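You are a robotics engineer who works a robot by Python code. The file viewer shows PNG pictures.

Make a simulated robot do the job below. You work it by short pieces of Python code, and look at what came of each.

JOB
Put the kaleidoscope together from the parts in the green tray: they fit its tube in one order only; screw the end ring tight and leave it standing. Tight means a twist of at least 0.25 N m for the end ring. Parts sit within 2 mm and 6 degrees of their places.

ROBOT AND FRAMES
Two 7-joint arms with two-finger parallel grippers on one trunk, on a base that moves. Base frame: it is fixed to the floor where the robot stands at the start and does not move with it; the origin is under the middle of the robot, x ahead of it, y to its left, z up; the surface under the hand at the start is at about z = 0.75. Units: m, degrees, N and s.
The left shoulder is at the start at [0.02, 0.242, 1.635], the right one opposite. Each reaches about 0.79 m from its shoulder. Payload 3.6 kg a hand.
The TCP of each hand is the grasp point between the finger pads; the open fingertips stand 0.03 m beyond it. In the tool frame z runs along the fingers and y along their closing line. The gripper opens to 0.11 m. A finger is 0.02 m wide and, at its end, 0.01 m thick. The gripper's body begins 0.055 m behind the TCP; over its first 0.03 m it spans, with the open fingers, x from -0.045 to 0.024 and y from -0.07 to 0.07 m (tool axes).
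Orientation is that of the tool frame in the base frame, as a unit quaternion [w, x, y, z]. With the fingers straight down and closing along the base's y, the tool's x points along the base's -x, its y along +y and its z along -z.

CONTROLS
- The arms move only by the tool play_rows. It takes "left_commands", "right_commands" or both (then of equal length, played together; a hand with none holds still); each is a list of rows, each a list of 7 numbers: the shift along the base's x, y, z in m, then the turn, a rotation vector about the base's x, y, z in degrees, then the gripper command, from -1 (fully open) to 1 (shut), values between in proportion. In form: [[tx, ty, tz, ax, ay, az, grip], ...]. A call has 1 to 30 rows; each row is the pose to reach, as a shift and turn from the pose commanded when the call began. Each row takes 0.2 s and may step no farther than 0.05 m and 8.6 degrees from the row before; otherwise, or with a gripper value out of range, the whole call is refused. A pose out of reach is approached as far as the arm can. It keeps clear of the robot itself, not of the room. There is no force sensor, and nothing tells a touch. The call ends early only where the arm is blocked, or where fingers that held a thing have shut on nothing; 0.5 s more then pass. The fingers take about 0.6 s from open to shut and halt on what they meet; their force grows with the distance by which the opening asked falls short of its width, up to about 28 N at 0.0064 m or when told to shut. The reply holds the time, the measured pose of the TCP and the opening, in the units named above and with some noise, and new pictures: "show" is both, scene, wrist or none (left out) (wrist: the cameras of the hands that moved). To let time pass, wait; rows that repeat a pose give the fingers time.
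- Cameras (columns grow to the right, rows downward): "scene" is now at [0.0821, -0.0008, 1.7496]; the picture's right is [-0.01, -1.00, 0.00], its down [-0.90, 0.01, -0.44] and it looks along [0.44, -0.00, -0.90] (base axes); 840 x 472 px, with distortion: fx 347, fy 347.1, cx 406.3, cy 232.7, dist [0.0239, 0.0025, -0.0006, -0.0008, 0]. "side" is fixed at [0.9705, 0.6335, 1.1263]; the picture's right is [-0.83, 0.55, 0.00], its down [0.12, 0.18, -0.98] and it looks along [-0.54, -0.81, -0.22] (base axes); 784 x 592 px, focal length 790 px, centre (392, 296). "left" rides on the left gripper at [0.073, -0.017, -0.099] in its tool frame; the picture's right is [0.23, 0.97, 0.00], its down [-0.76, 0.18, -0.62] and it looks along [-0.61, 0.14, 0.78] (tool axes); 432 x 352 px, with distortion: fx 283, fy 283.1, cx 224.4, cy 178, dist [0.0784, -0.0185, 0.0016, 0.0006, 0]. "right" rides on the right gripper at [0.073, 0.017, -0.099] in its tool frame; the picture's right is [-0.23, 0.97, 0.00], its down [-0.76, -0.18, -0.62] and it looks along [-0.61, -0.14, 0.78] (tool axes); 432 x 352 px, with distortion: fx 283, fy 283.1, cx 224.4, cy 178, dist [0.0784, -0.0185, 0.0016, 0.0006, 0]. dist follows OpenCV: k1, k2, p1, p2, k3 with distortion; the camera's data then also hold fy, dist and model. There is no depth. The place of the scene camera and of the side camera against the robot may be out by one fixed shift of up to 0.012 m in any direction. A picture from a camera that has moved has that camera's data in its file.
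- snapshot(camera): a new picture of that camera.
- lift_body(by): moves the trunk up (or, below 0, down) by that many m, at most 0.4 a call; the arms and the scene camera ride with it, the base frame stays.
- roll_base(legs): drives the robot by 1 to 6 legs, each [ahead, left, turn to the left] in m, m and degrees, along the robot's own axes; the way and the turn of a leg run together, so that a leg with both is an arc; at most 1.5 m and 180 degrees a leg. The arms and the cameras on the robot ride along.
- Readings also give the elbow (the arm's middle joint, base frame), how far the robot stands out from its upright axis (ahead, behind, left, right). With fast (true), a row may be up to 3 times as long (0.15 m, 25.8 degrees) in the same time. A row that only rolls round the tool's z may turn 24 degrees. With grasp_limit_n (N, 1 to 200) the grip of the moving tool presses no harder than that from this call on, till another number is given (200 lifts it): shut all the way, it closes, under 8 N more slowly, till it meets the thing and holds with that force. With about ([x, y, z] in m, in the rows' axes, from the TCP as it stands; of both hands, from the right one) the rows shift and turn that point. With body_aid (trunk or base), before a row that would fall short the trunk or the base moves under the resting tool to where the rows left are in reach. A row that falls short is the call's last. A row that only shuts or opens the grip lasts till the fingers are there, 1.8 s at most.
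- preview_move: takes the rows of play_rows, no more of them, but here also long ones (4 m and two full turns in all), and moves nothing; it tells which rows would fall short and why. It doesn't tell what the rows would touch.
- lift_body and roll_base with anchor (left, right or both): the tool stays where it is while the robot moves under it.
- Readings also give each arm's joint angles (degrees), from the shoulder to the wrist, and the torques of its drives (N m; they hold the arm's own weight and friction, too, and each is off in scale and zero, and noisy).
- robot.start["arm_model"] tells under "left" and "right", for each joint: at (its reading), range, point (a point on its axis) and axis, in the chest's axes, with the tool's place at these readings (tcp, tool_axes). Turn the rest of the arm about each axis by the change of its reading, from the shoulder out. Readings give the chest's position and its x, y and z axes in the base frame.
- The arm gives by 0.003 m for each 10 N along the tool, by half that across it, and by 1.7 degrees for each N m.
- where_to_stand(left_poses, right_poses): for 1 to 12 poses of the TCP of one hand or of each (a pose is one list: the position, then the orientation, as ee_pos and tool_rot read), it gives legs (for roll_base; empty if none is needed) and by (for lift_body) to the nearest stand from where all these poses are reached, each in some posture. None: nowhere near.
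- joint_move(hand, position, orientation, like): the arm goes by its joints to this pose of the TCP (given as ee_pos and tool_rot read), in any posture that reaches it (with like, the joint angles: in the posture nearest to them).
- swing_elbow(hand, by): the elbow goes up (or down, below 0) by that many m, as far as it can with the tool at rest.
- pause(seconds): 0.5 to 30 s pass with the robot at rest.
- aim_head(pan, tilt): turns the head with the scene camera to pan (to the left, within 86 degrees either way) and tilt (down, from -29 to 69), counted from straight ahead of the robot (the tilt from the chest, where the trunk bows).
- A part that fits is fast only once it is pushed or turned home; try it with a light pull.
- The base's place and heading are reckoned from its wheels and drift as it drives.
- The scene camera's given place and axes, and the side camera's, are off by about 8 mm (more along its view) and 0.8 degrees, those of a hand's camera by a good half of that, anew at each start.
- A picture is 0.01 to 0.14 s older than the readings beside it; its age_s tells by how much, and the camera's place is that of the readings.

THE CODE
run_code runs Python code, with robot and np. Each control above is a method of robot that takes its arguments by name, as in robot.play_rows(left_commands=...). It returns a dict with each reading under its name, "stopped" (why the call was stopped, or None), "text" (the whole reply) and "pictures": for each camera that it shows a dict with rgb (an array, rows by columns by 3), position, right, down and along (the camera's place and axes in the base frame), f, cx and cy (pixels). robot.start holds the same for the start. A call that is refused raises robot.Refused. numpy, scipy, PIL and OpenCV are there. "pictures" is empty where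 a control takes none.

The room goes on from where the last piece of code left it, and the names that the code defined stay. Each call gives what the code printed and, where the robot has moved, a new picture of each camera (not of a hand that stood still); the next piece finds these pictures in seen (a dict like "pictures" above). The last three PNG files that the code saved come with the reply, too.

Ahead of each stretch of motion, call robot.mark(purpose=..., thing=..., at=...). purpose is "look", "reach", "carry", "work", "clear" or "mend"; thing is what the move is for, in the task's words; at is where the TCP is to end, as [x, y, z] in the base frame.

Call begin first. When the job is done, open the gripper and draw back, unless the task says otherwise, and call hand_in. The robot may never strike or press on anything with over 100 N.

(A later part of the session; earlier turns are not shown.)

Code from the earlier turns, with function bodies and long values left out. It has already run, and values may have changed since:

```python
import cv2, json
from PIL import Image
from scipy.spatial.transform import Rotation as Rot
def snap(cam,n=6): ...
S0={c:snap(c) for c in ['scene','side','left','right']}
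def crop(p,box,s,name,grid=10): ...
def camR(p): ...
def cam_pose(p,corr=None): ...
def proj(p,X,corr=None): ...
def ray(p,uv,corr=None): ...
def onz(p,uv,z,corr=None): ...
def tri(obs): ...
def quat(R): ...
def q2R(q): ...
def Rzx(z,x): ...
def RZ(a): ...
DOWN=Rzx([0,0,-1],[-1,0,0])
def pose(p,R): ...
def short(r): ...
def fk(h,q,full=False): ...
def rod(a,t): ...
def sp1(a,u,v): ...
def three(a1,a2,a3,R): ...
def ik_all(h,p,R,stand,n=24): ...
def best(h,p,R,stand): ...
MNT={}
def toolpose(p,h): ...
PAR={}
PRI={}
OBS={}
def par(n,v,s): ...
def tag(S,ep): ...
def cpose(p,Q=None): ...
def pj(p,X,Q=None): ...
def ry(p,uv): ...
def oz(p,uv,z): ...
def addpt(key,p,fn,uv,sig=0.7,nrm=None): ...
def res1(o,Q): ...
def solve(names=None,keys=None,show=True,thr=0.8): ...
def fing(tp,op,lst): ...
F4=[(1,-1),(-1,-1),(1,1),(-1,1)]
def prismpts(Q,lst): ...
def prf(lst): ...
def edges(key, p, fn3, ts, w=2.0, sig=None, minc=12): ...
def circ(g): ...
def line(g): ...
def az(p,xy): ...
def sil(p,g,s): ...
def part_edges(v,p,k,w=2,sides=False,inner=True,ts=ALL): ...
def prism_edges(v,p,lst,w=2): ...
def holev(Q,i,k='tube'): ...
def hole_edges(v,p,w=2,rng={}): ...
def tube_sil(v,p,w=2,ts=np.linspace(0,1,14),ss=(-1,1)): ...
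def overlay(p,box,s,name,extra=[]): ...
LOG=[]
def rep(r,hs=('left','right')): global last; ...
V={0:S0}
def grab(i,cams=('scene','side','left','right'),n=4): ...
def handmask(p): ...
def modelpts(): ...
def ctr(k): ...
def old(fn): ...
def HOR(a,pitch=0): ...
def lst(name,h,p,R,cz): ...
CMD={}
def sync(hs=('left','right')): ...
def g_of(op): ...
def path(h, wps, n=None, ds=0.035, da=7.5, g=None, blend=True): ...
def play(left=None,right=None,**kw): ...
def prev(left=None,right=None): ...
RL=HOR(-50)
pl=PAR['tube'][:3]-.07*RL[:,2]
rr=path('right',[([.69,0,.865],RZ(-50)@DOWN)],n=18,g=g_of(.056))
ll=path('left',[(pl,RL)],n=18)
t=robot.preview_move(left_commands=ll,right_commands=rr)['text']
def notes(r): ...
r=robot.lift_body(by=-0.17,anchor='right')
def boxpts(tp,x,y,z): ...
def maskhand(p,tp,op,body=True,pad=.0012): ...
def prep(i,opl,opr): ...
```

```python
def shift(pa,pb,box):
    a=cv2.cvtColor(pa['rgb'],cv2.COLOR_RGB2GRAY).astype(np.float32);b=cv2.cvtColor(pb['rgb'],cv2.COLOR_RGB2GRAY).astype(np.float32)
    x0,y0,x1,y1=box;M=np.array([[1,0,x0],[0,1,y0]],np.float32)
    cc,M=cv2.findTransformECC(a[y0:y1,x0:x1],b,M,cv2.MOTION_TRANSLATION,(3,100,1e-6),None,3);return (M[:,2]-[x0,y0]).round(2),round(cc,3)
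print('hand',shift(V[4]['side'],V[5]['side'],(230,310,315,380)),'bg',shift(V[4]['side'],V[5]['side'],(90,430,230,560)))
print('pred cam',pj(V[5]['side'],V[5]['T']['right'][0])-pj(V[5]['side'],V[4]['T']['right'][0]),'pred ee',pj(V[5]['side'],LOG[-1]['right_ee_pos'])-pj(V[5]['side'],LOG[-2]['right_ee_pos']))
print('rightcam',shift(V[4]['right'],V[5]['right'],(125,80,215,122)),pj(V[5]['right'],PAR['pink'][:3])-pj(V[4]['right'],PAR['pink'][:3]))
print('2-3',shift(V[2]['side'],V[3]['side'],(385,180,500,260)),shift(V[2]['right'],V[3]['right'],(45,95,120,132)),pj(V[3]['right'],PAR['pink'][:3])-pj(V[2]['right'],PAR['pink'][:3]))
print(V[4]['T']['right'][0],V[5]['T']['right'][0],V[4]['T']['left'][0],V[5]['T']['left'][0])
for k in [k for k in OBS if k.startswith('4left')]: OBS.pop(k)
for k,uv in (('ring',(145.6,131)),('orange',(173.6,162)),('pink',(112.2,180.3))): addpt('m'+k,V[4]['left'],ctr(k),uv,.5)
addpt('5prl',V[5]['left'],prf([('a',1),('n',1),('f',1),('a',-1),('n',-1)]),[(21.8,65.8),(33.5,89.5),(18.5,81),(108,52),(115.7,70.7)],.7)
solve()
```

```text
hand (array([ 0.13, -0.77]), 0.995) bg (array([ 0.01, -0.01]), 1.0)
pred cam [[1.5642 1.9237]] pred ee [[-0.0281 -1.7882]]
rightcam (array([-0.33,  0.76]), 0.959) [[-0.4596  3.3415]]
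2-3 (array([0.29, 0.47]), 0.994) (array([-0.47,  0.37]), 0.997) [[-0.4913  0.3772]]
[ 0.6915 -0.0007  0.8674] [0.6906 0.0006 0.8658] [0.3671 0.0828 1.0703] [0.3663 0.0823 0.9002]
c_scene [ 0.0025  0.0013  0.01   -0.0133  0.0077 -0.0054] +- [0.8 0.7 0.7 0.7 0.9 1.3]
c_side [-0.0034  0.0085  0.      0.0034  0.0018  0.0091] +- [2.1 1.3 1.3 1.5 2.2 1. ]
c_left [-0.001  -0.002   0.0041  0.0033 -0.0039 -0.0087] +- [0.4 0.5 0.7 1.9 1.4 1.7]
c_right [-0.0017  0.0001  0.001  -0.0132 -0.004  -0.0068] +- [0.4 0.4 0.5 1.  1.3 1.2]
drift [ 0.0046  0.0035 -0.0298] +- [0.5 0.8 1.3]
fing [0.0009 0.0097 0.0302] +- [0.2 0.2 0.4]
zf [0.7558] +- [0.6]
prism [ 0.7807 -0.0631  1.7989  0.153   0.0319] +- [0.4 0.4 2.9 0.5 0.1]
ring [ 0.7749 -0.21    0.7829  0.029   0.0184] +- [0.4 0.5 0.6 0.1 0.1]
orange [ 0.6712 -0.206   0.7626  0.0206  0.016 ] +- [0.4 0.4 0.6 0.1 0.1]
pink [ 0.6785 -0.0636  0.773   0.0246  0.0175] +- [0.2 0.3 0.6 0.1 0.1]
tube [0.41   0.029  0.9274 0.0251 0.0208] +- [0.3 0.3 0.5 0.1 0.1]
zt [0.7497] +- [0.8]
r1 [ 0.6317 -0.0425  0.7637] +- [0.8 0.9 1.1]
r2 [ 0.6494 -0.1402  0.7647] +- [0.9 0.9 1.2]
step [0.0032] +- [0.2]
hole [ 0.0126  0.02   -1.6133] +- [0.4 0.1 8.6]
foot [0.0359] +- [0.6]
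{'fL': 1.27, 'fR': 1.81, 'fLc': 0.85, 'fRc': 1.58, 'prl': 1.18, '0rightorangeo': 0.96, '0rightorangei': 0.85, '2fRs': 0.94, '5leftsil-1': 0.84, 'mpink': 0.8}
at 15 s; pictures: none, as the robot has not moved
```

```python
class Rec(dict):
    def __getitem__(s,k): s.used.add(k);return dict.__getitem__(s,k)
def solve(names=None,keys=None,show=True,thr=0.8,its=6):
    keys=keys or list(OBS);dep={}
    for k in keys:
        Q=Rec(PAR);Q.used=set();res1(OBS[k],Q);dep[k]=Q.used
    names=names or [n for n in PAR if any(n in d for d in dep.values())];ix=dict(zip(names,np.cumsum([0]+[len(PAR[n]) for n in names])));N=sum(len(PAR[n]) for n in names)
    for it in range(its):
        H=np.diag(np.concatenate([1/PRI[n][1]**2 for n in names]));g=np.concatenate([(PAR[n]-PRI[n][0])/PRI[n][1]**2 for n in names])
        for k in keys:
            ns=[n for n in dep[k] if n in ix]
            if not ns: continue
            o=OBS[k];r0=res1(o,PAR)/o[4];J=[];I=[]
            for n in ns:
                for j in range(len(PAR[n])):
                    PAR[n][j]+=1e-6;J.append((res1(o,PAR)/o[4]-r0)/1e-6);PAR[n][j]-=1e-6;I.append(ix[n]+j)
            J=np.array(J).T;w=1/np.sqrt(1+(r0*o[4]/(.5 if o[3] is not None else 1.5*o[4]))**2);H[np.ix_(I,I)]+=J.T@(J*w[:,None]);g[I]+=J.T@(w*r0)
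        d=-np.linalg.solve(H,g)
        for n in names: PAR[n]=PAR[n]+d[ix[n]:ix[n]+len(PAR[n])]
    sd=np.sqrt(np.diag(np.linalg.inv(H)))
    if show:
        for n in names:
            if (show is True and not n.startswith('s_')) or (show is not True and n in show): print(n,PAR[n],'+-',(sd[ix[n]:ix[n]+len(PAR[n])]*1000).round(1))
        e={k:round(float(np.sqrt((res1(OBS[k],PAR)**2).mean())),2) for k in keys};print({k:v for k,v in e.items() if v>thr})
def TP(i,h,Q=None):
    Q=Q or PAR;p,R=V[i]['T'][h];s=Q['s_%d_%s'%(i,h)];p=p+s[:3];R=cv2.Rodrigues(s[3:].copy())[0]@R
    if i==0:
        d=Q['drift'];D=rod([0,0,1],d[2]);p=D@p+[d[0],d[1],0];R=D@R
    return p,R
def cpose(p,Q=None):
    Q=Q or PAR;cam=p['cam'];k=Q['c_'+cam]
    if cam in MNT:
        t,R=TP(p['i'],cam,Q);c=t+R@MNT[cam][1];R=R@MNT[cam][0]
    else:
        R=p['_R'];c=p['position']
        if cam=='scene':
            s=Q['s_%d_scene'%p['i']];c=c+s[:3];R=cv2.Rodrigues(s[3:].copy())[0]@R
        if p['i']==0 or cam=='side':
            d=Q['drift'];D=rod([0,0,1],d[2]);c=D@c+[d[0],d[1],0];R=D@R
    return R@cv2.Rodrigues(k[3:].copy())[0],c+R@k[:3]
def reg(i,l):
    v=V[i];v['T']={h:(np.array(l[h+'_ee_pos']),q2R(l[h+'_tool_rot'])) for h in MNT};v['op']={h:l[h+'_opening'] for h in MNT}
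    for c in ('scene','side','left','right'):
        v[c]['i']=i
        if c!='side': par('s_%d_%s'%(i,c),[0]*6,np.array([.001]*3+[.001]*3) if c=='scene' else np.array([.0005]*3+[.002]*3))
for i,l in enumerate([robot.start]+LOG): reg(i,l)
def FG(i,h,lst): return lambda Q:fing(TP(i,h,Q),V[i]['op'][h],lst)(Q)
for k,(i,h,l) in {'fL':(0,'left',F4),'fR':(0,'right',F4),'fLs':(0,'left',[(1,-1),(-1,1)]),'fRs':(0,'right',[(1,-1),(-1,1)]),'fLc':(0,'left',[(1,-1)]),'fRc':(0,'right',[(1,-1),(1,1)]),'1fRs':(1,'right',[(-1,-1),(1,-1),(-1,1)]),'2fRs':(2,'right',[(-1,-1),(1,-1),(-1,1)])}.items():
    o=OBS[k];OBS[k]=(o[0],FG(i,h,l))+o[2:]
addpt('5fRs',V[5]['side'],FG(5,'right',[(-1,-1),(1,-1)]),[(281.8,428.2),(301.5,429.5)],1)
def prep(i):
    v=V[i];op=v['op']
    for c in ('scene','side','left','right'):
        v[c].pop('_mask',None)
        for h in MNT:
            T=TP(i,h)
            if c==h:
                maskhand(v[c],T,op[h],False)
                cv2.fillPoly(v[c]['_mask'],[np.array([(0,253),(432,187),(432,352),(0,352)] if h=='right' else [(0,216),(432,280),(432,352),(0,352)],np.int32)],1)
            elif c in ('scene','side'): maskhand(v[c],T,op[h])
            elif (T[0]-cpose(v[c])[1])@cpose(v[c])[0][:,2]>.09: maskhand(v[c],T,op[h],False)
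def look(n=4):
    i=max(V)+1;grab(i,n=n);reg(i,last);prep(i);print('view',i);return i
solve(show=False)
for k in ('ring','orange','pink'): OBS.pop('m'+k);part_edges('4left',V[4]['left'],k,1.0,inner=k!='orange')
part_edges('4left',V[4]['left'],'tube',1.5);part_edges('5left',V[5]['left'],'tube',1.2);tube_sil('5left',V[5]['left'],2,np.linspace(0,.8,14))
prism_edges('5left',V[5]['left'],[(('a',-1),('a',1)),(('n',-1),('n',1))],1.5)
part_edges('0right',V[0]['right'],'orange',1.0)
solve()
print({k:(v[:3]*1000).round(1).tolist() for k,v in PAR.items() if k.startswith('s_')})
```

```text
c_scene [ 0.0006  0.0025  0.0107 -0.0121  0.0094  0.0009] +- [1.2 1.5 1.9 2.  1.8 1.9]
c_side [-0.0024  0.0088 -0.0029  0.0031  0.0007  0.006 ] +- [2.3 1.3 1.6 1.4 2.5 1. ]
c_left [-0.0014 -0.0025  0.0048 -0.0015 -0.0023 -0.0014] +- [0.4 0.4 0.6 1.7 1.7 1.9]
c_right [-0.0028  0.0028 -0.0009 -0.0063 -0.0019 -0.0011] +- [0.5 0.5 0.7 1.9 2.  2. ]
drift [ 0.0016  0.0038 -0.0342] +- [0.7 1.  1.6]
fing [0.0008 0.0096 0.0295] +- [0.2 0.2 0.3]
zf [0.7543] +- [0.6]
prism [ 0.7782 -0.0652  1.7966  0.1531  0.0319] +- [0.5 0.7 2.9 0.5 0.1]
ring [ 0.7722 -0.212   0.7814  0.029   0.0185] +- [0.7 0.8 0.6 0.1 0.1]
orange [ 0.6682 -0.2072  0.7615  0.0207  0.0159] +- [0.6 0.7 0.6 0.1 0.1]
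pink [ 0.676  -0.0644  0.772   0.0245  0.0175] +- [0.4 0.5 0.5 0.1 0.1]
tube [0.4078 0.0291 0.9279 0.025  0.0208] +- [0.4 0.4 0.4 0.1 0.1]
zt [0.7497] +- [0.7]
r1 [ 0.6292 -0.0434  0.763 ] +- [0.9 0.9 1.1]
r2 [ 0.6464 -0.1417  0.7634] +- [1.  1.1 1.2]
step [0.0037] +- [0.2]
hole [ 0.0122  0.02   -1.6217] +- [0.4 0.1 8.5]
foot [0.0358] +- [0.6]
{}
{'s_0_scene': [0.3, 1.2, -0.1], 's_0_left': [-0.1, -0.2, 0.0], 's_0_right': [0.0, -0.1, 0.1], 's_1_scene': [0.0, 0.0, 0.0], 's_1_left': [0.0, 0.0, 0.0], 's_1_right': [0.3, 0.1, 0.1], 's_2_scene': [0.2, -0.5, 0.0], 's_2_left': [0.0, 0.0, 0.0], 's_2_right': [0.2, -0.4, 0.3], 's_3_scene': [0.2, -0.4, 0.0], 's_3_left': [0.0, 0.0, 0.0], 's_3_right': [0.0, 0.0, 0.0], 's_4_scene': [0.0, 0.0, 0.0], 's_4_left': [0.0, -0.1, 0.0], 's_4_right': [-0.3, 0.2, -0.1], 's_5_scene': [0.2, -0.2, 0.0], 's_5_left': [-0.3, 0.3, -0.1], 's_5_right': [-0.1, 0.2, -0.4]}
at 15 s; pictures: none, as the robot has not moved
```

```python
def prism_grasp(e=.014):
    x,y,a,L,s=PAR['prism'];u=np.array([np.cos(a),np.sin(a),0]);return np.array([x,y,PAR['zf'][0]+.03])+u*(L/2-e),Rzx([0,0,-1],u)
pg,Rg=prism_grasp();print(pg)
robot.mark(purpose='reach',thing='mirror prism',at=[float(v) for v in pg])
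rr=path('right',[(pg+[0,0,.05],Rg),(pg+[0,0,.02],Rg)],ds=.025)
t=robot.preview_move(right_commands=rr)['text'];print(t,len(rr))
if 'every row' in t:
    play(right=rr);i=look()
    overlay(V[i]['right'],(120,40,360,240),5,'a.png',modelpts()+[FG(i,'right',F4)(PAR)])
    overlay(V[i]['side'],(90,440,290,580),6,'b.png',modelpts()+[FG(i,'right',F4)(PAR)])
```

```text
[ 0.7642 -0.0042  0.7843]
every row is in reach 6
t 16.6 stopped None chest [0.1456, -0.0323, 1.2705] base [0.1252, -0.0479, 42.2]
right [0.7638, -0.0017, 0.8022] [0.0, 0.622, 0.783, 0.0] op 0.056 
   q [40.3, 1.7, 32.9, 56.6, 17.0, -107.2, 125.3] tq [13.84, 2.69, -1.85, 5.99, 0.07, 0.05, -0.01] el [0.4907, -0.0831, 1.0272]
NOTE ["right joints allow a turn about the tool's z of: [80.0, -320.0]"]
   err mm [-0.4  2.5 -2.1] deg [-0.   -0.    0.14]
view 6
Traceback (most recent call last):
  File "code24", line 10, in <module>
    overlay(V[i]['right'],(120,40,360,240),5,'a.png',modelpts()+[FG(i,'right',F4)(PAR)])
    ~~~~~~~^^^^^^^^^^^^^^^^^^^^^^^^^^^^^^^^^^^^^^^^^^^^^^^^^^^^^^^^^^^^^^^^^^^^^^^^^^^^^
  File "code11", line 54, in overlay
    for X in extra: dot(pj(p,X),(255,255,0))
                    ~~~^^^^^^^^^^^^^^^^^^^^^
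  File "code11", line 51, in dot
    for u,v in uv: cv2.circle(a,(int((u-box[0]+.5)*s),int((v-box[1]+.5)*s)),2,col,-1)
                   ~~~~~~~~~~^^^^^^^^^^^^^^^^^^^^^^^^^^^^^^^^^^^^^^^^^^^^^^^^^^^^^^^^
cv2.error: OpenCV(4.12.0) :-1: error: (-5:Bad argument) in function 'circle'
> Overload resolution failed:
>  - Can't parse 'center'. Sequence item with index 0 has a wrong type
>  - Can't parse 'center'. Sequence item with index 0 has a wrong type
at 17 s; pictures: scene, right, left, side, a.png
```

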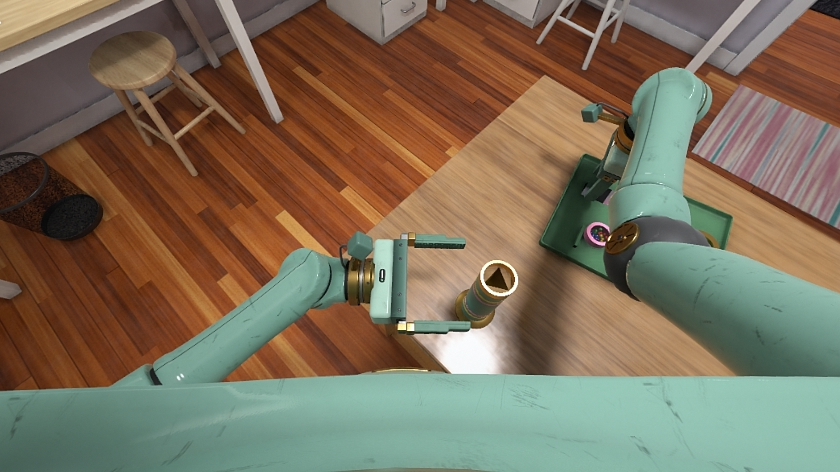

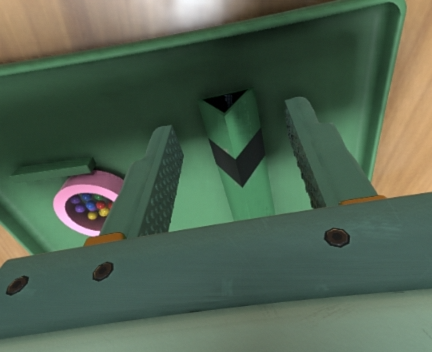

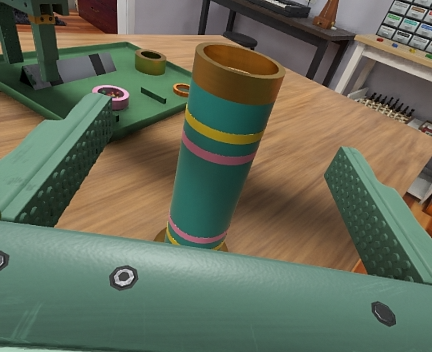

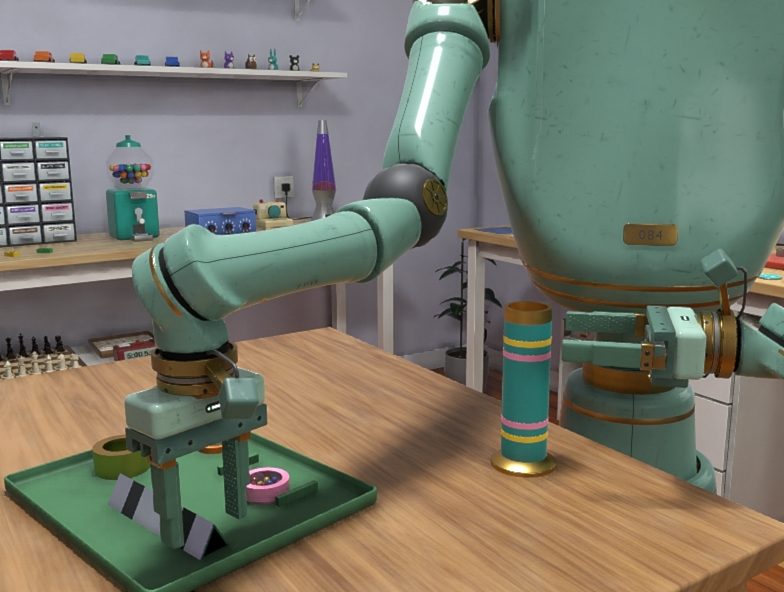

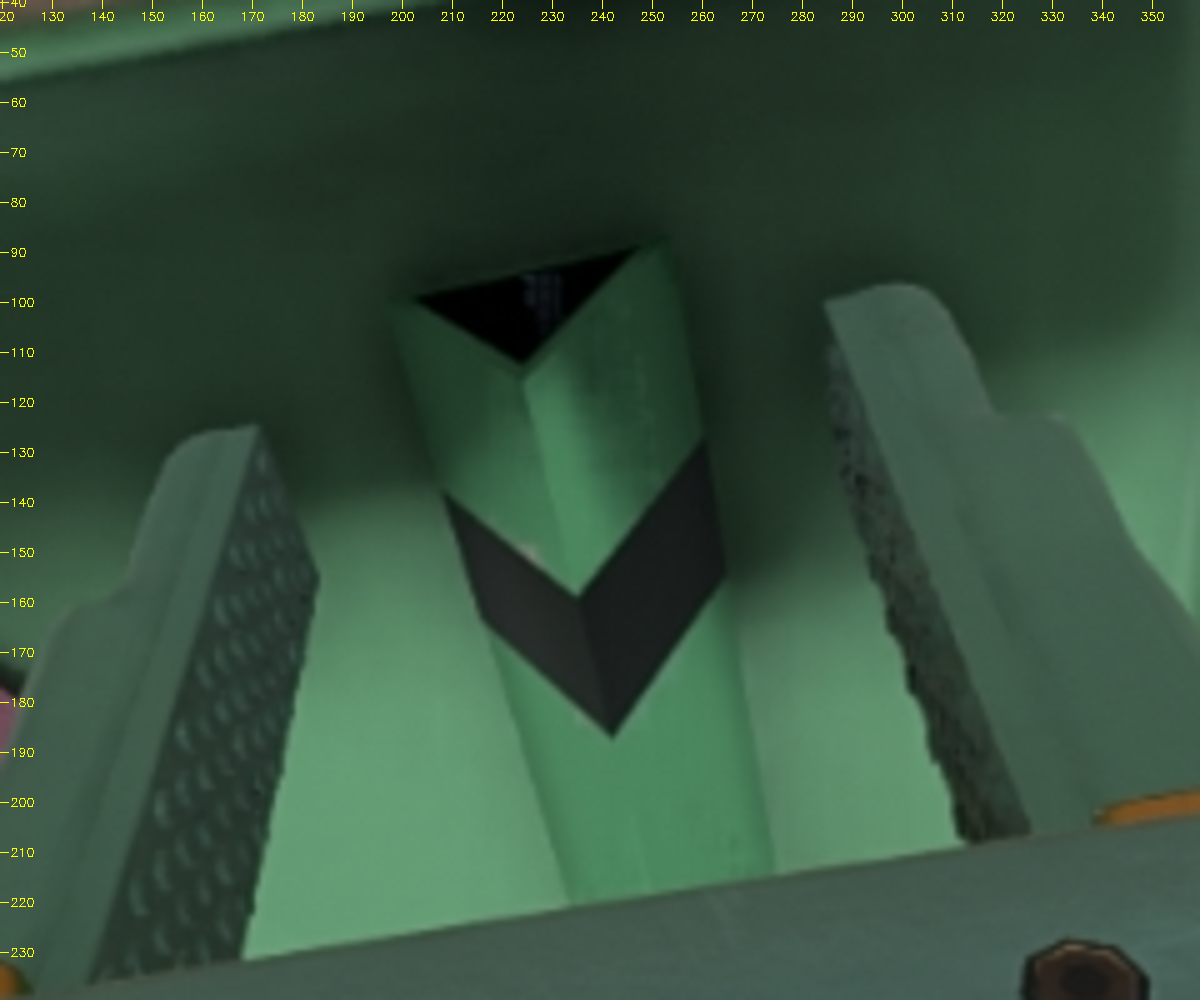

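```python
CMD['right']=(CMD['right'][0]+[.0003,.0016,-.0017],CMD['right'][1])
def overlay(p,box,s,name,extra=[],gam=1):
    q=dict(p);q['rgb']=(255*(p['rgb']/255.)**gam).astype(np.uint8)
    crop(q,box,s,name,10 if s>=5 else 20);a=np.array(Image.open(name))
    def dot(uv,col):
        for u,v in uv:
            if abs(u)<2000 and abs(v)<2000: cv2.circle(a,(int((u-box[0]+.5)*s),int((v-box[1]+.5)*s)),2,col,-1)
    R,c=cpose(p)
    for X in extra:
        X=np.atleast_2d(X);Y=(X-c)@R;X=X[Y[:,2]>.6*np.linalg.norm(Y[:,:2],axis=1)]
        if len(X): dot(pj(p,X),(255,255,0))
    for k,o in OBS.items():
        if o[0] is p: dot(o[2],(255,0,0));dot(pj(p,o[1](PAR)),(0,255,255))
    Image.fromarray(a).save(name)
par('tape',[.69,.46],.1)
def tp_(lst): return lambda Q:prismpts(Q,[(k,s*Q['tape'][j]) for k,s,j in lst])
addpt('0tape',S0['side'],tp_([('a',-1,0),('a',-1,1),('a',1,1),('a',1,0),('f',-1,0),('f',-1,1),('f',1,1),('f',1,0)]),[(133.2,479.8),(144.6,486),(183.6,506.9),(196.4,513.9),(120.4,512.2),(131.3,518.9),(170,542.1),(182.8,549.7)],.5)
addpt('6tape',V[6]['right'],tp_([('a',1,0),('a',1,1),('n',1,0),('n',1,1),('f',1,0),('f',1,1)]),[(234.9,159.1),(241.9,187.7),(208,137.5),(215.9,163.3),(260.7,127.1),(264.9,153.9)],.6)
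addpt('6apex',V[6]['right'],prf([('a',1)]),[(224.3,115.7)],1)
addpt('6f',V[6]['right'],FG(6,'right',[(1,-1),(-1,-1),(1,1)]),[(171.1,124.3),(183.5,154.7),(284.3,99.7)],.8)
solve(show=False)
def tape_edges(v,p,fn,lst,w=1.5):
    for k,s,j in lst: edges(v+'tp%s%d%d'%(k,s,j),p,line(fn([(k[0],s,j),(k[1],s,j)])),np.linspace(.12,.88,8),w)
tape_edges('6right',V[6]['right'],tp_,[(k,1,j) for k in ('an','af') for j in (0,1)])
part_edges('6right',V[6]['right'],'pink',2.5)
solve(show=['c_right','prism','zf','tape','fing','s_6_right'])
overlay(V[6]['right'],(40,60,360,250),4,'a.png',modelpts()+[FG(6,'right',F4)(PAR)],.7)
overlay(V[6]['side'],(140,480,270,570),10,'b.png',[FG(6,'right',F4)(PAR)])
pg,Rg=prism_grasp();T=TP(6,'right');print(pg,T[0],CMD['right'][0],(pg-T[0])@T[1],Rot.from_matrix(Rg@T[1].T).as_rotvec(degrees=True))
```

```text
c_right [-0.0027  0.0029 -0.0006 -0.0061 -0.0017 -0.0022] +- [0.4 0.4 0.6 1.7 1.8 1.8]
fing [0.0008 0.0096 0.0295] +- [0.2 0.1 0.3]
zf [0.7544] +- [0.5]
prism [ 0.7781 -0.0647  1.7971  0.1531  0.032 ] +- [0.4 0.5 2.6 0.5 0.1]
s_6_right [ 0.0002 -0.0003  0.0001 -0.0004  0.0005  0.0007] +- [0.4 0.4 0.4 1.9 1.8 1.7]
tape [0.6766 0.416 ] +- [3.1 3.1]
{}
[ 0.7641 -0.0038  0.7844] [ 0.764  -0.002   0.8023] [ 0.7645 -0.0026  0.8026] [-0.0017 -0.0003  0.0179] [ 0.0217 -0.0295 -0.1508]
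at 17 s; pictures: a.png, b.png
```

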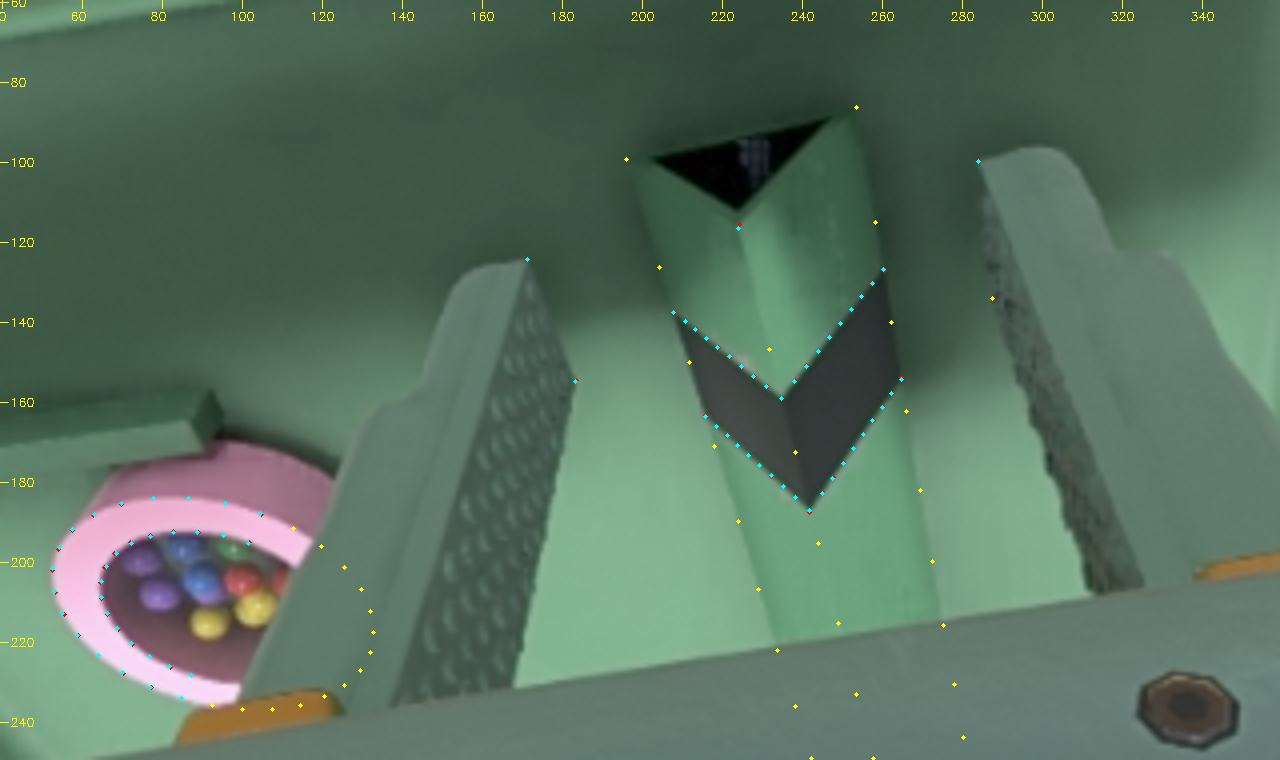

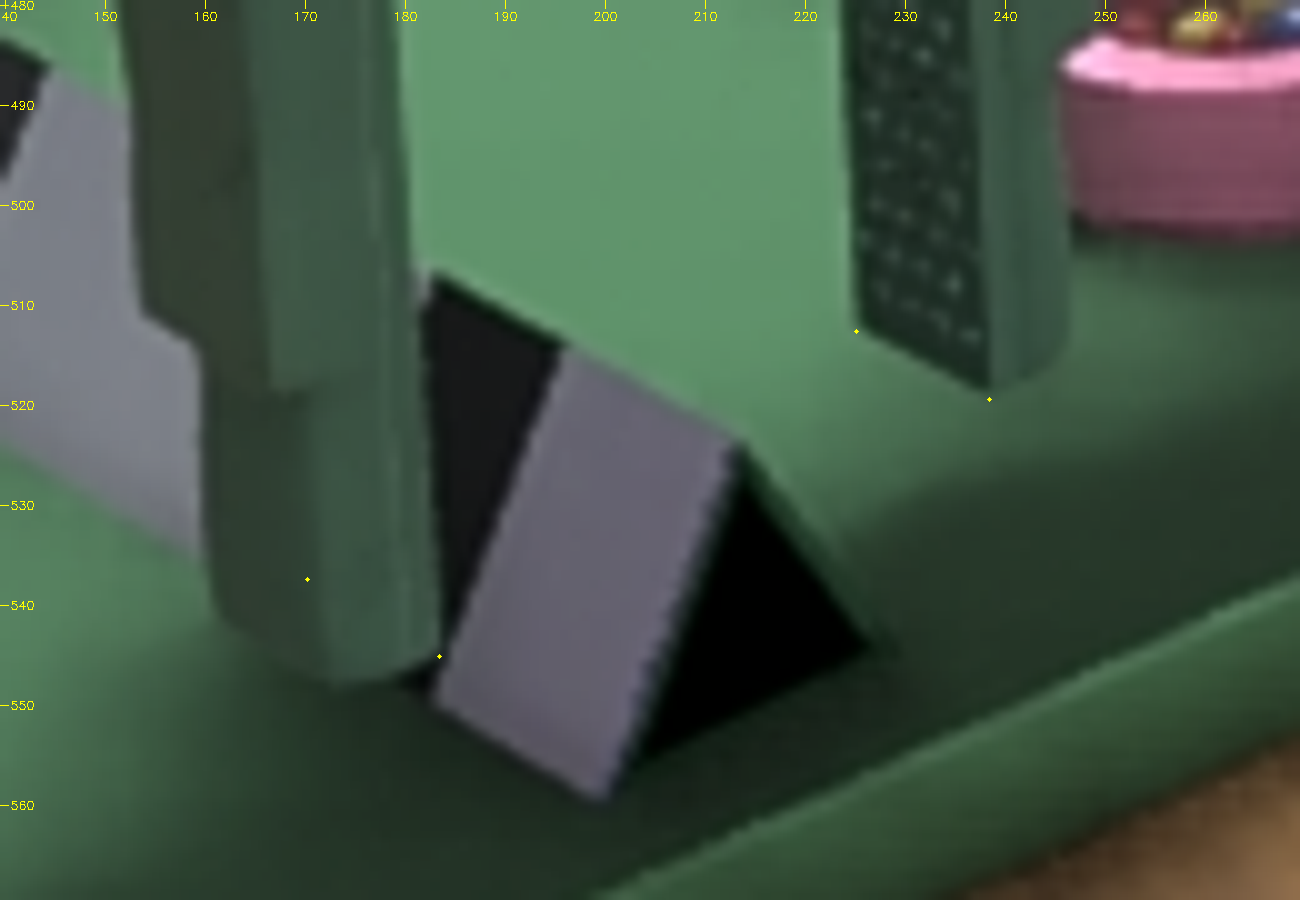

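```python
def corr(h,p,R,i=None):
    T=TP(max(V) if i is None else i,h);return CMD[h][0]+(p-T[0]),(None if R is None else R@T[1].T@CMD[h][1])
def hold(rows,g,n=1): return rows+[rows[-1][:6]+[g] for _ in range(n)]
p_,_=corr('right',pg+[0,0,.0001],None)
rr=hold(path('right',[(p_,Rg)],n=3,g=g_of(.044)),g_of(.044));rr=hold(rr,1.0)
play(right=rr,grasp_limit_n=20);i=look()
overlay(V[i]['right'],(120,70,340,230),6,'a.png',modelpts()+[FG(i,'right',F4)(PAR)],.7)
overlay(V[i]['side'],(140,490,270,580),10,'b.png',[FG(i,'right',F4)(PAR)],.8)
```

```text
t 18.2 stopped None chest [0.1452, -0.0324, 1.2705] base [0.1252, -0.0479, 42.2]
right [0.7642, -0.0061, 0.7867] [0.0, 0.622, 0.783, -0.002] op 0.0289 
   q [40.3, 3.4, 31.8, 52.0, 16.4, -102.6, 124.2] tq [13.51, 3.44, -1.56, 5.15, -0.01, 0.08, 0.02] el [0.4939, -0.0898, 1.0285]
NOTE ["right joints allow a turn about the tool's z of: [70.0, -320.0]"]
   err mm [-0.4 -1.7  1.9] deg [-0.18  0.14  0.11]
view 7
at 18 s; pictures: scene, right, left, side, a.png, b.png
```

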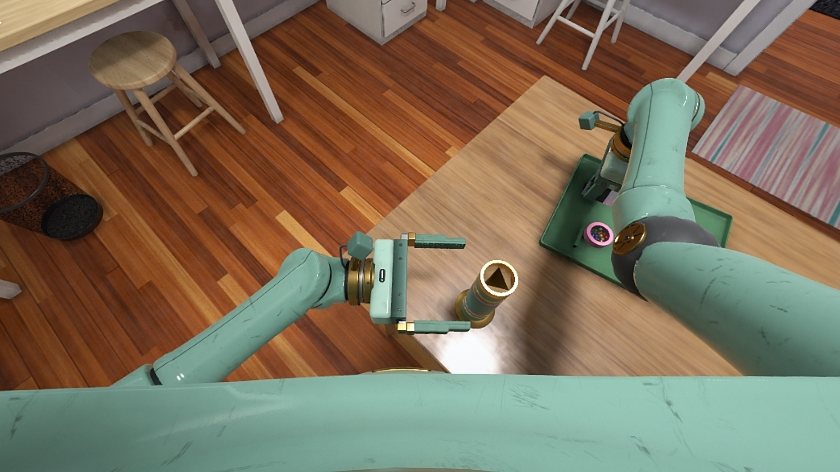

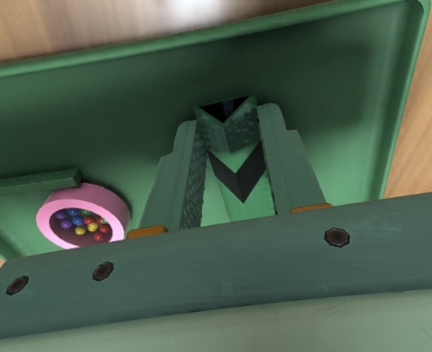

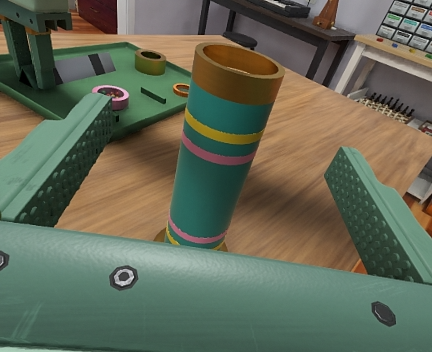

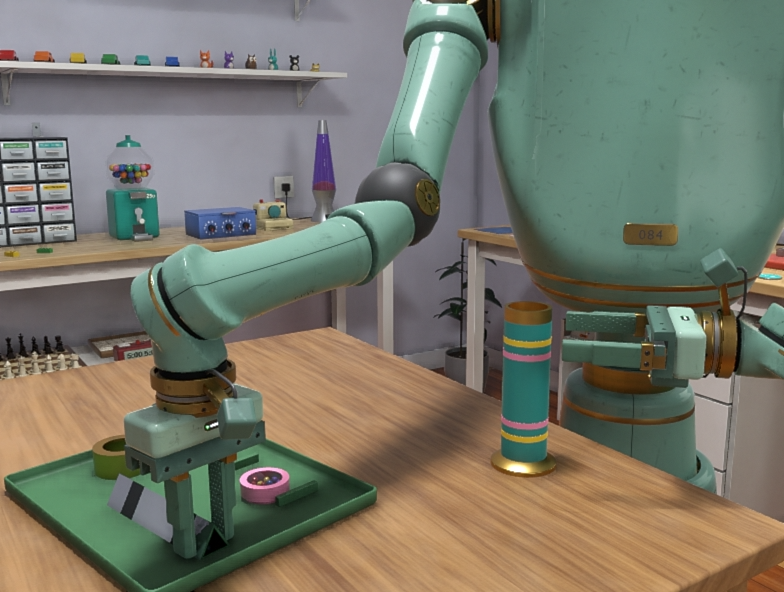

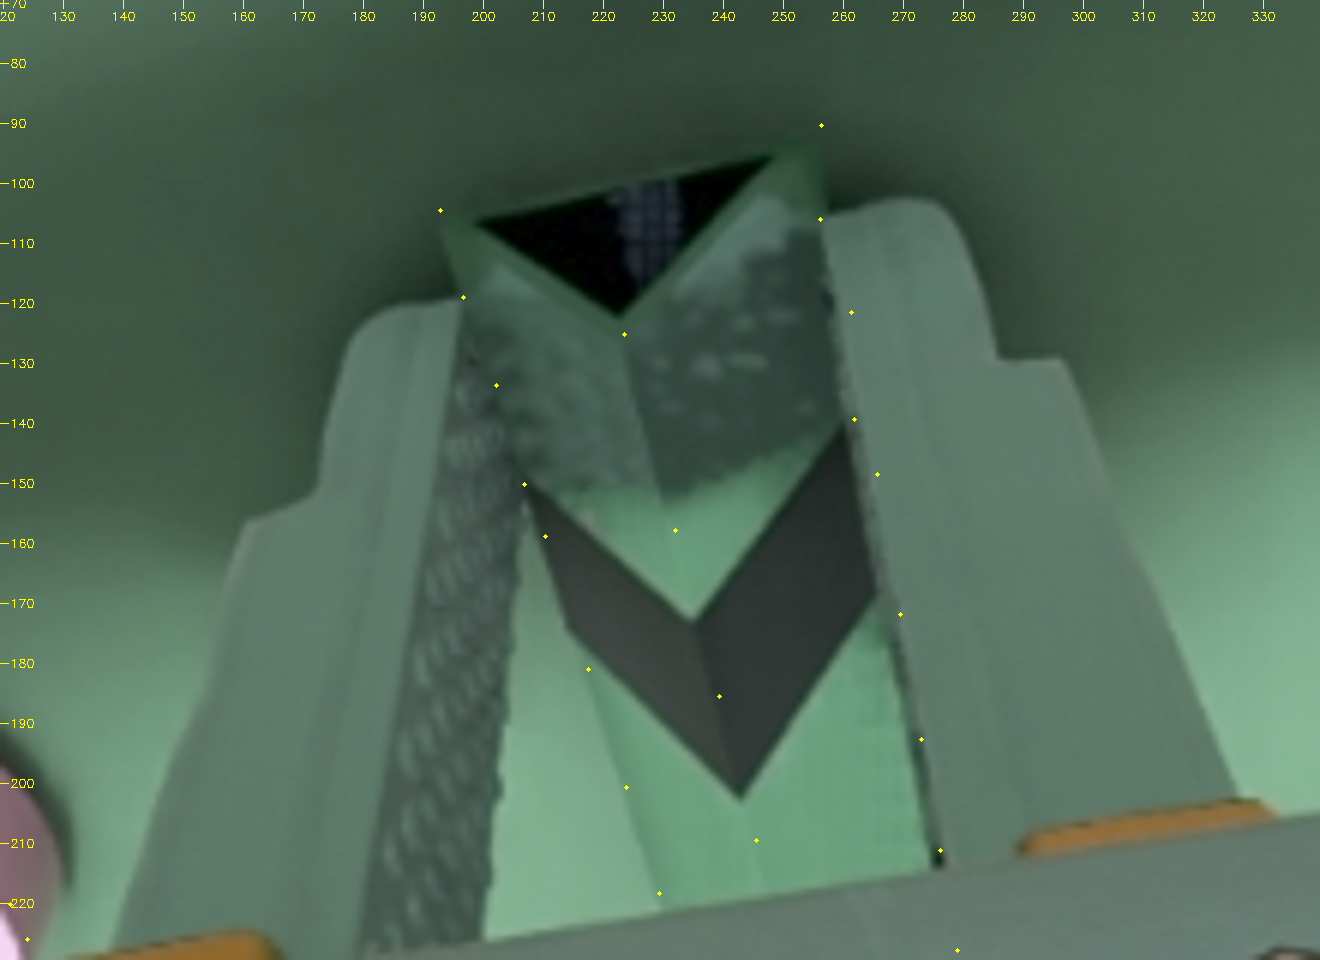

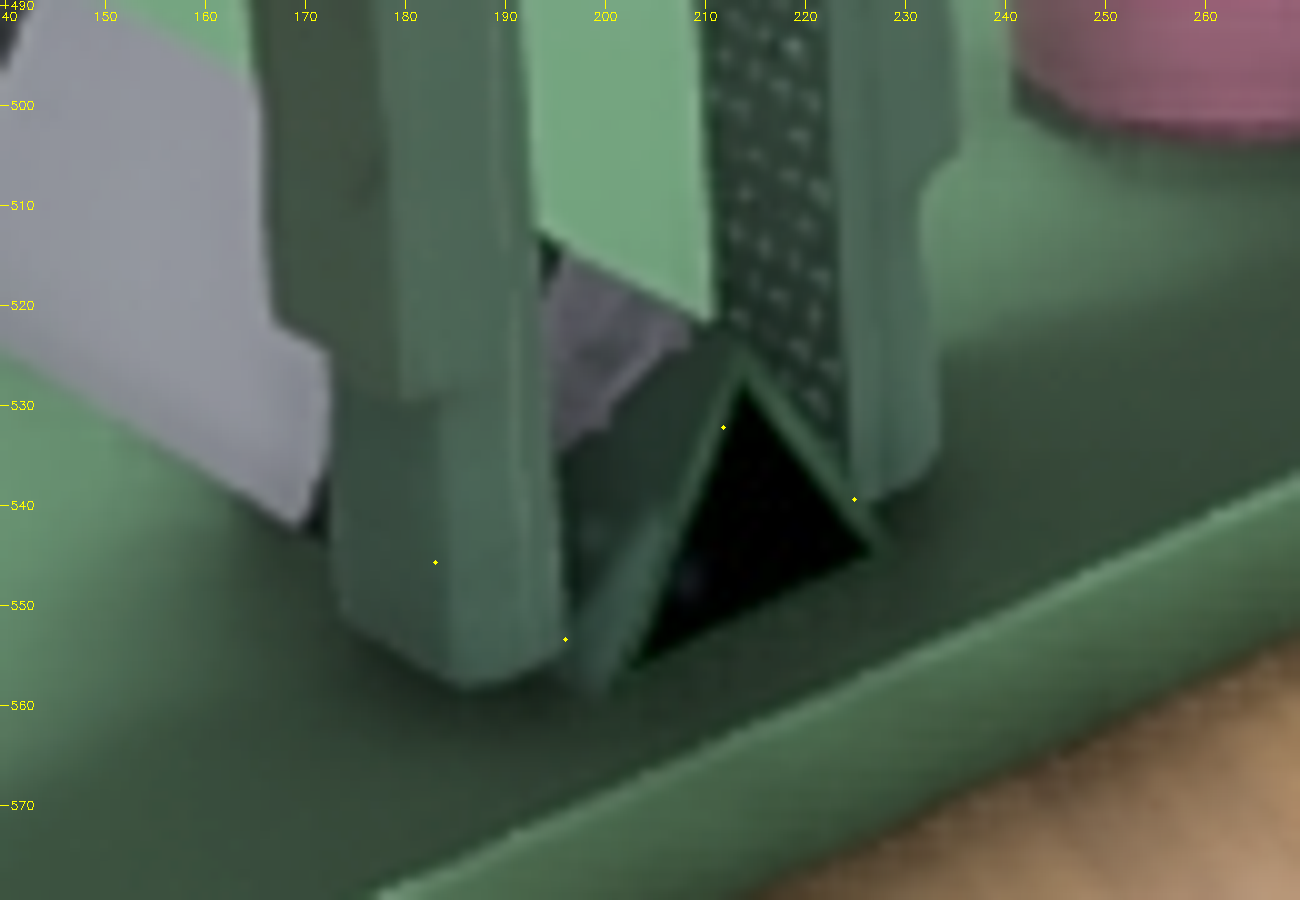

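```python
robot.mark(purpose='carry',thing='mirror prism',at=[0.407,0.007,1.075])
rr=[[0,0,z,0,0,0,1.] for z in (.003,.009,.017,.022)]
play(right=rr);i=look()
overlay(V[i]['right'],(120,70,340,230),6,'a.png',[FG(i,'right',F4)(PAR)],.7)
overlay(V[i]['side'],(90,430,270,580),7,'b.png',[FG(i,'right',F4)(PAR)],.8)
```

```text
t 19.4 stopped stopped in row 4 (right hand): the held thing left the tool; the commanded pose is now the measured one chest [0.1457, -0.0325, 1.2704] base [0.1252, -0.0479, 42.2]
right [0.7645, -0.0046, 0.8075] [0.0, 0.622, 0.783, -0.001] op 0.0052 
   q [39.9, 2.0, 32.1, 58.0, 18.7, -109.0, 126.2] tq [13.97, 3.18, -1.96, 5.36, -0.02, 0.16, -0.02] el [0.4885, -0.0828, 1.0289]
NOTE ["right joints allow a turn about the tool's z of: [80.0, -320.0]", 'stopped in row 4 (right hand): the held thing left the tool; the commanded pose is now the measured one']
   err mm [-0.1 -0.2  0.7] deg [-0.09  0.07  0.11]
view 8
at 19 s; pictures: scene, right, side, a.png, b.png
```

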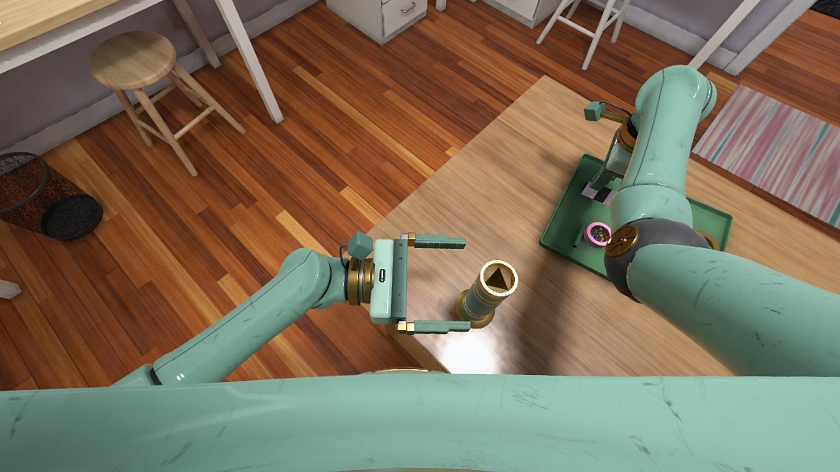

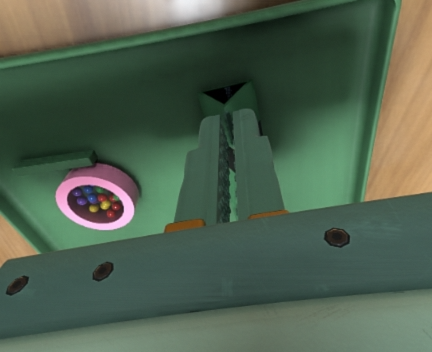

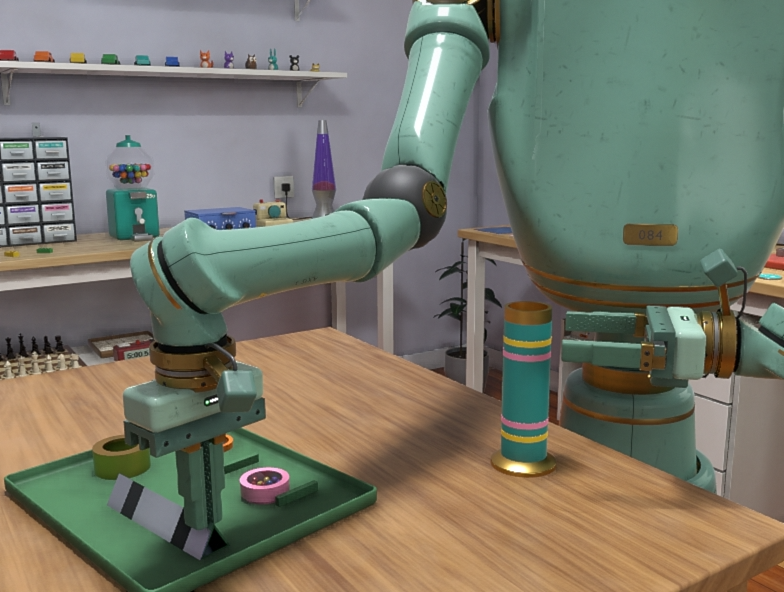

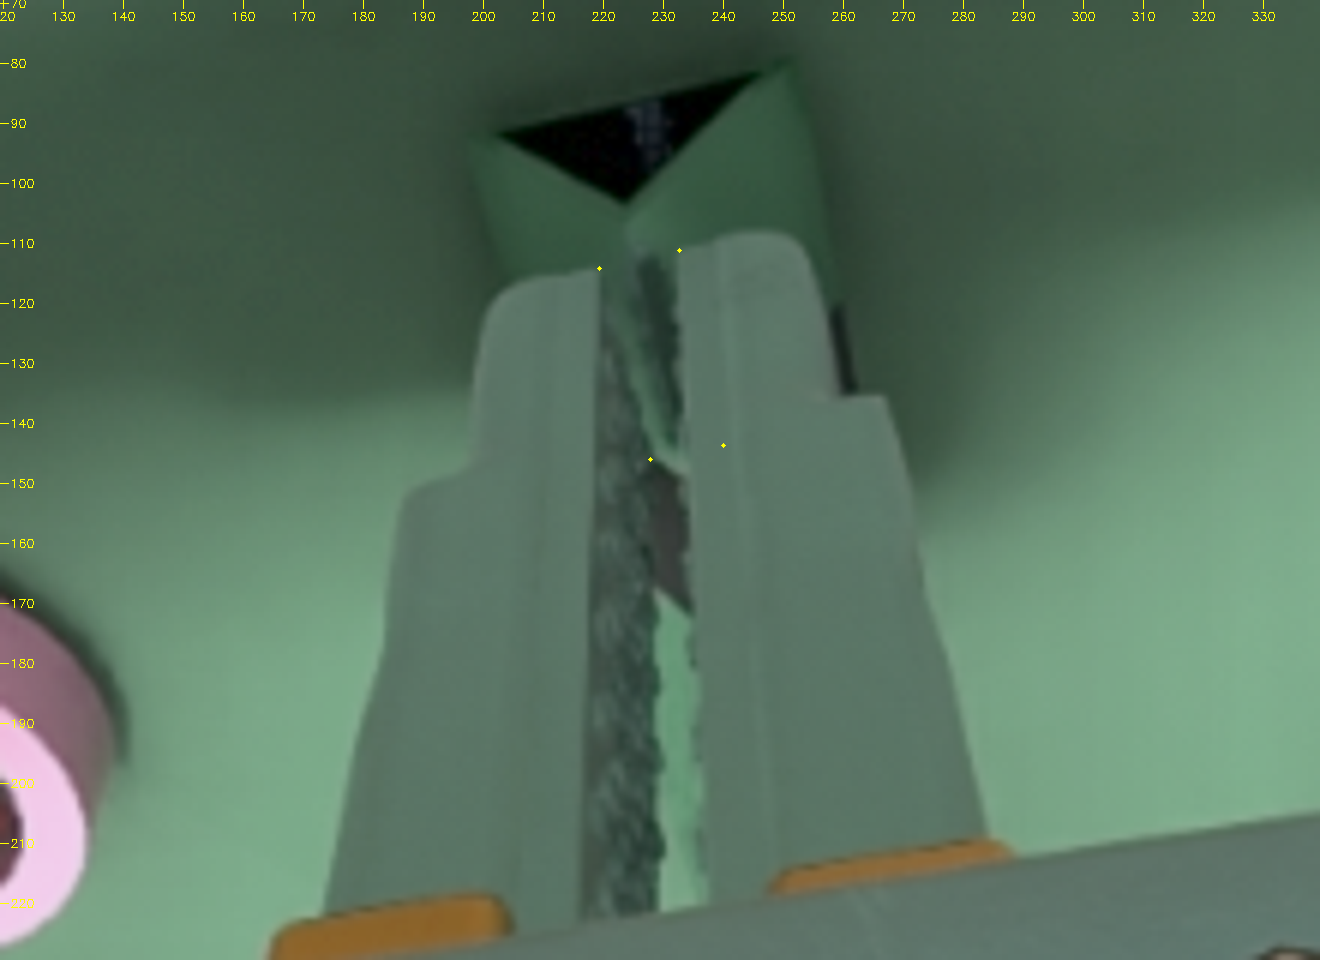

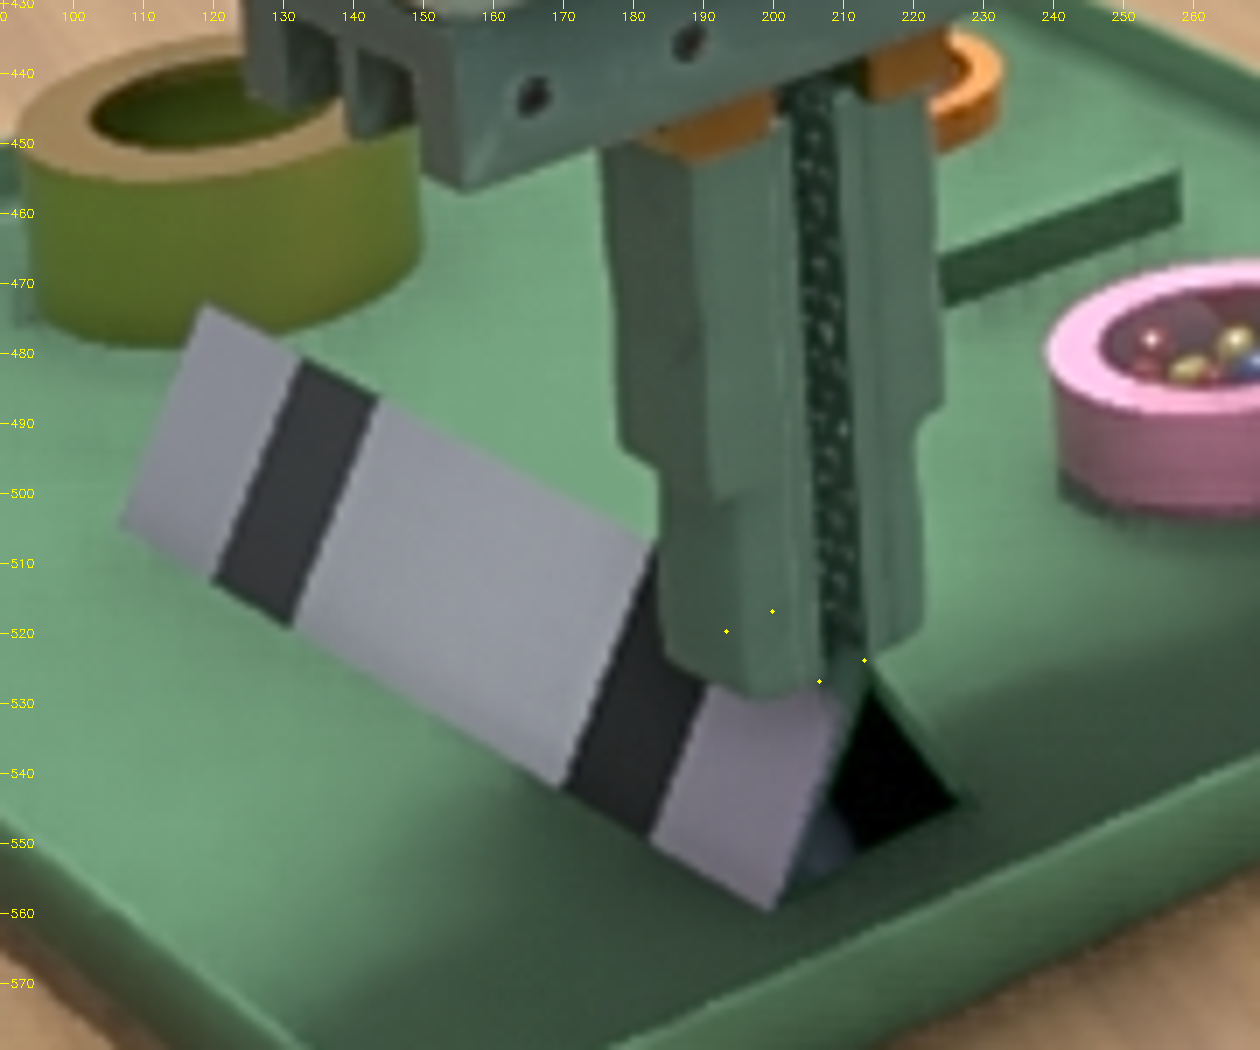

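```python
sync(['right'])
print(oz(S0['scene'],[(378.3,158),(460.8,143.3),(482,203),(392.5,221)],.764))
print(oz(S0['side'],[(4,476.5),(209.5,414.5),(377,488)],.764))
overlay(V[6]['right'],(300,0,432,210),6,'a.png',[],.7)
overlay(V[0]['side'],(0,460,160,592),8,'b.png',[],.8)
overlay(V[4]['right'],(320,70,432,210),8,'c.png',[],.7)
```

```text
[[ 0.8343  0.054   0.764 ]
 [ 0.8857 -0.2378  0.764 ]
 [ 0.6411 -0.2788  0.764 ]
 [ 0.5884  0.0128  0.764 ]]
[[ 0.8837 -0.2412  0.764 ]
 [ 0.6422 -0.2822  0.764 ]
 [ 0.5889  0.0079  0.764 ]]
at 19 s; pictures: a.png, b.png, c.png
```

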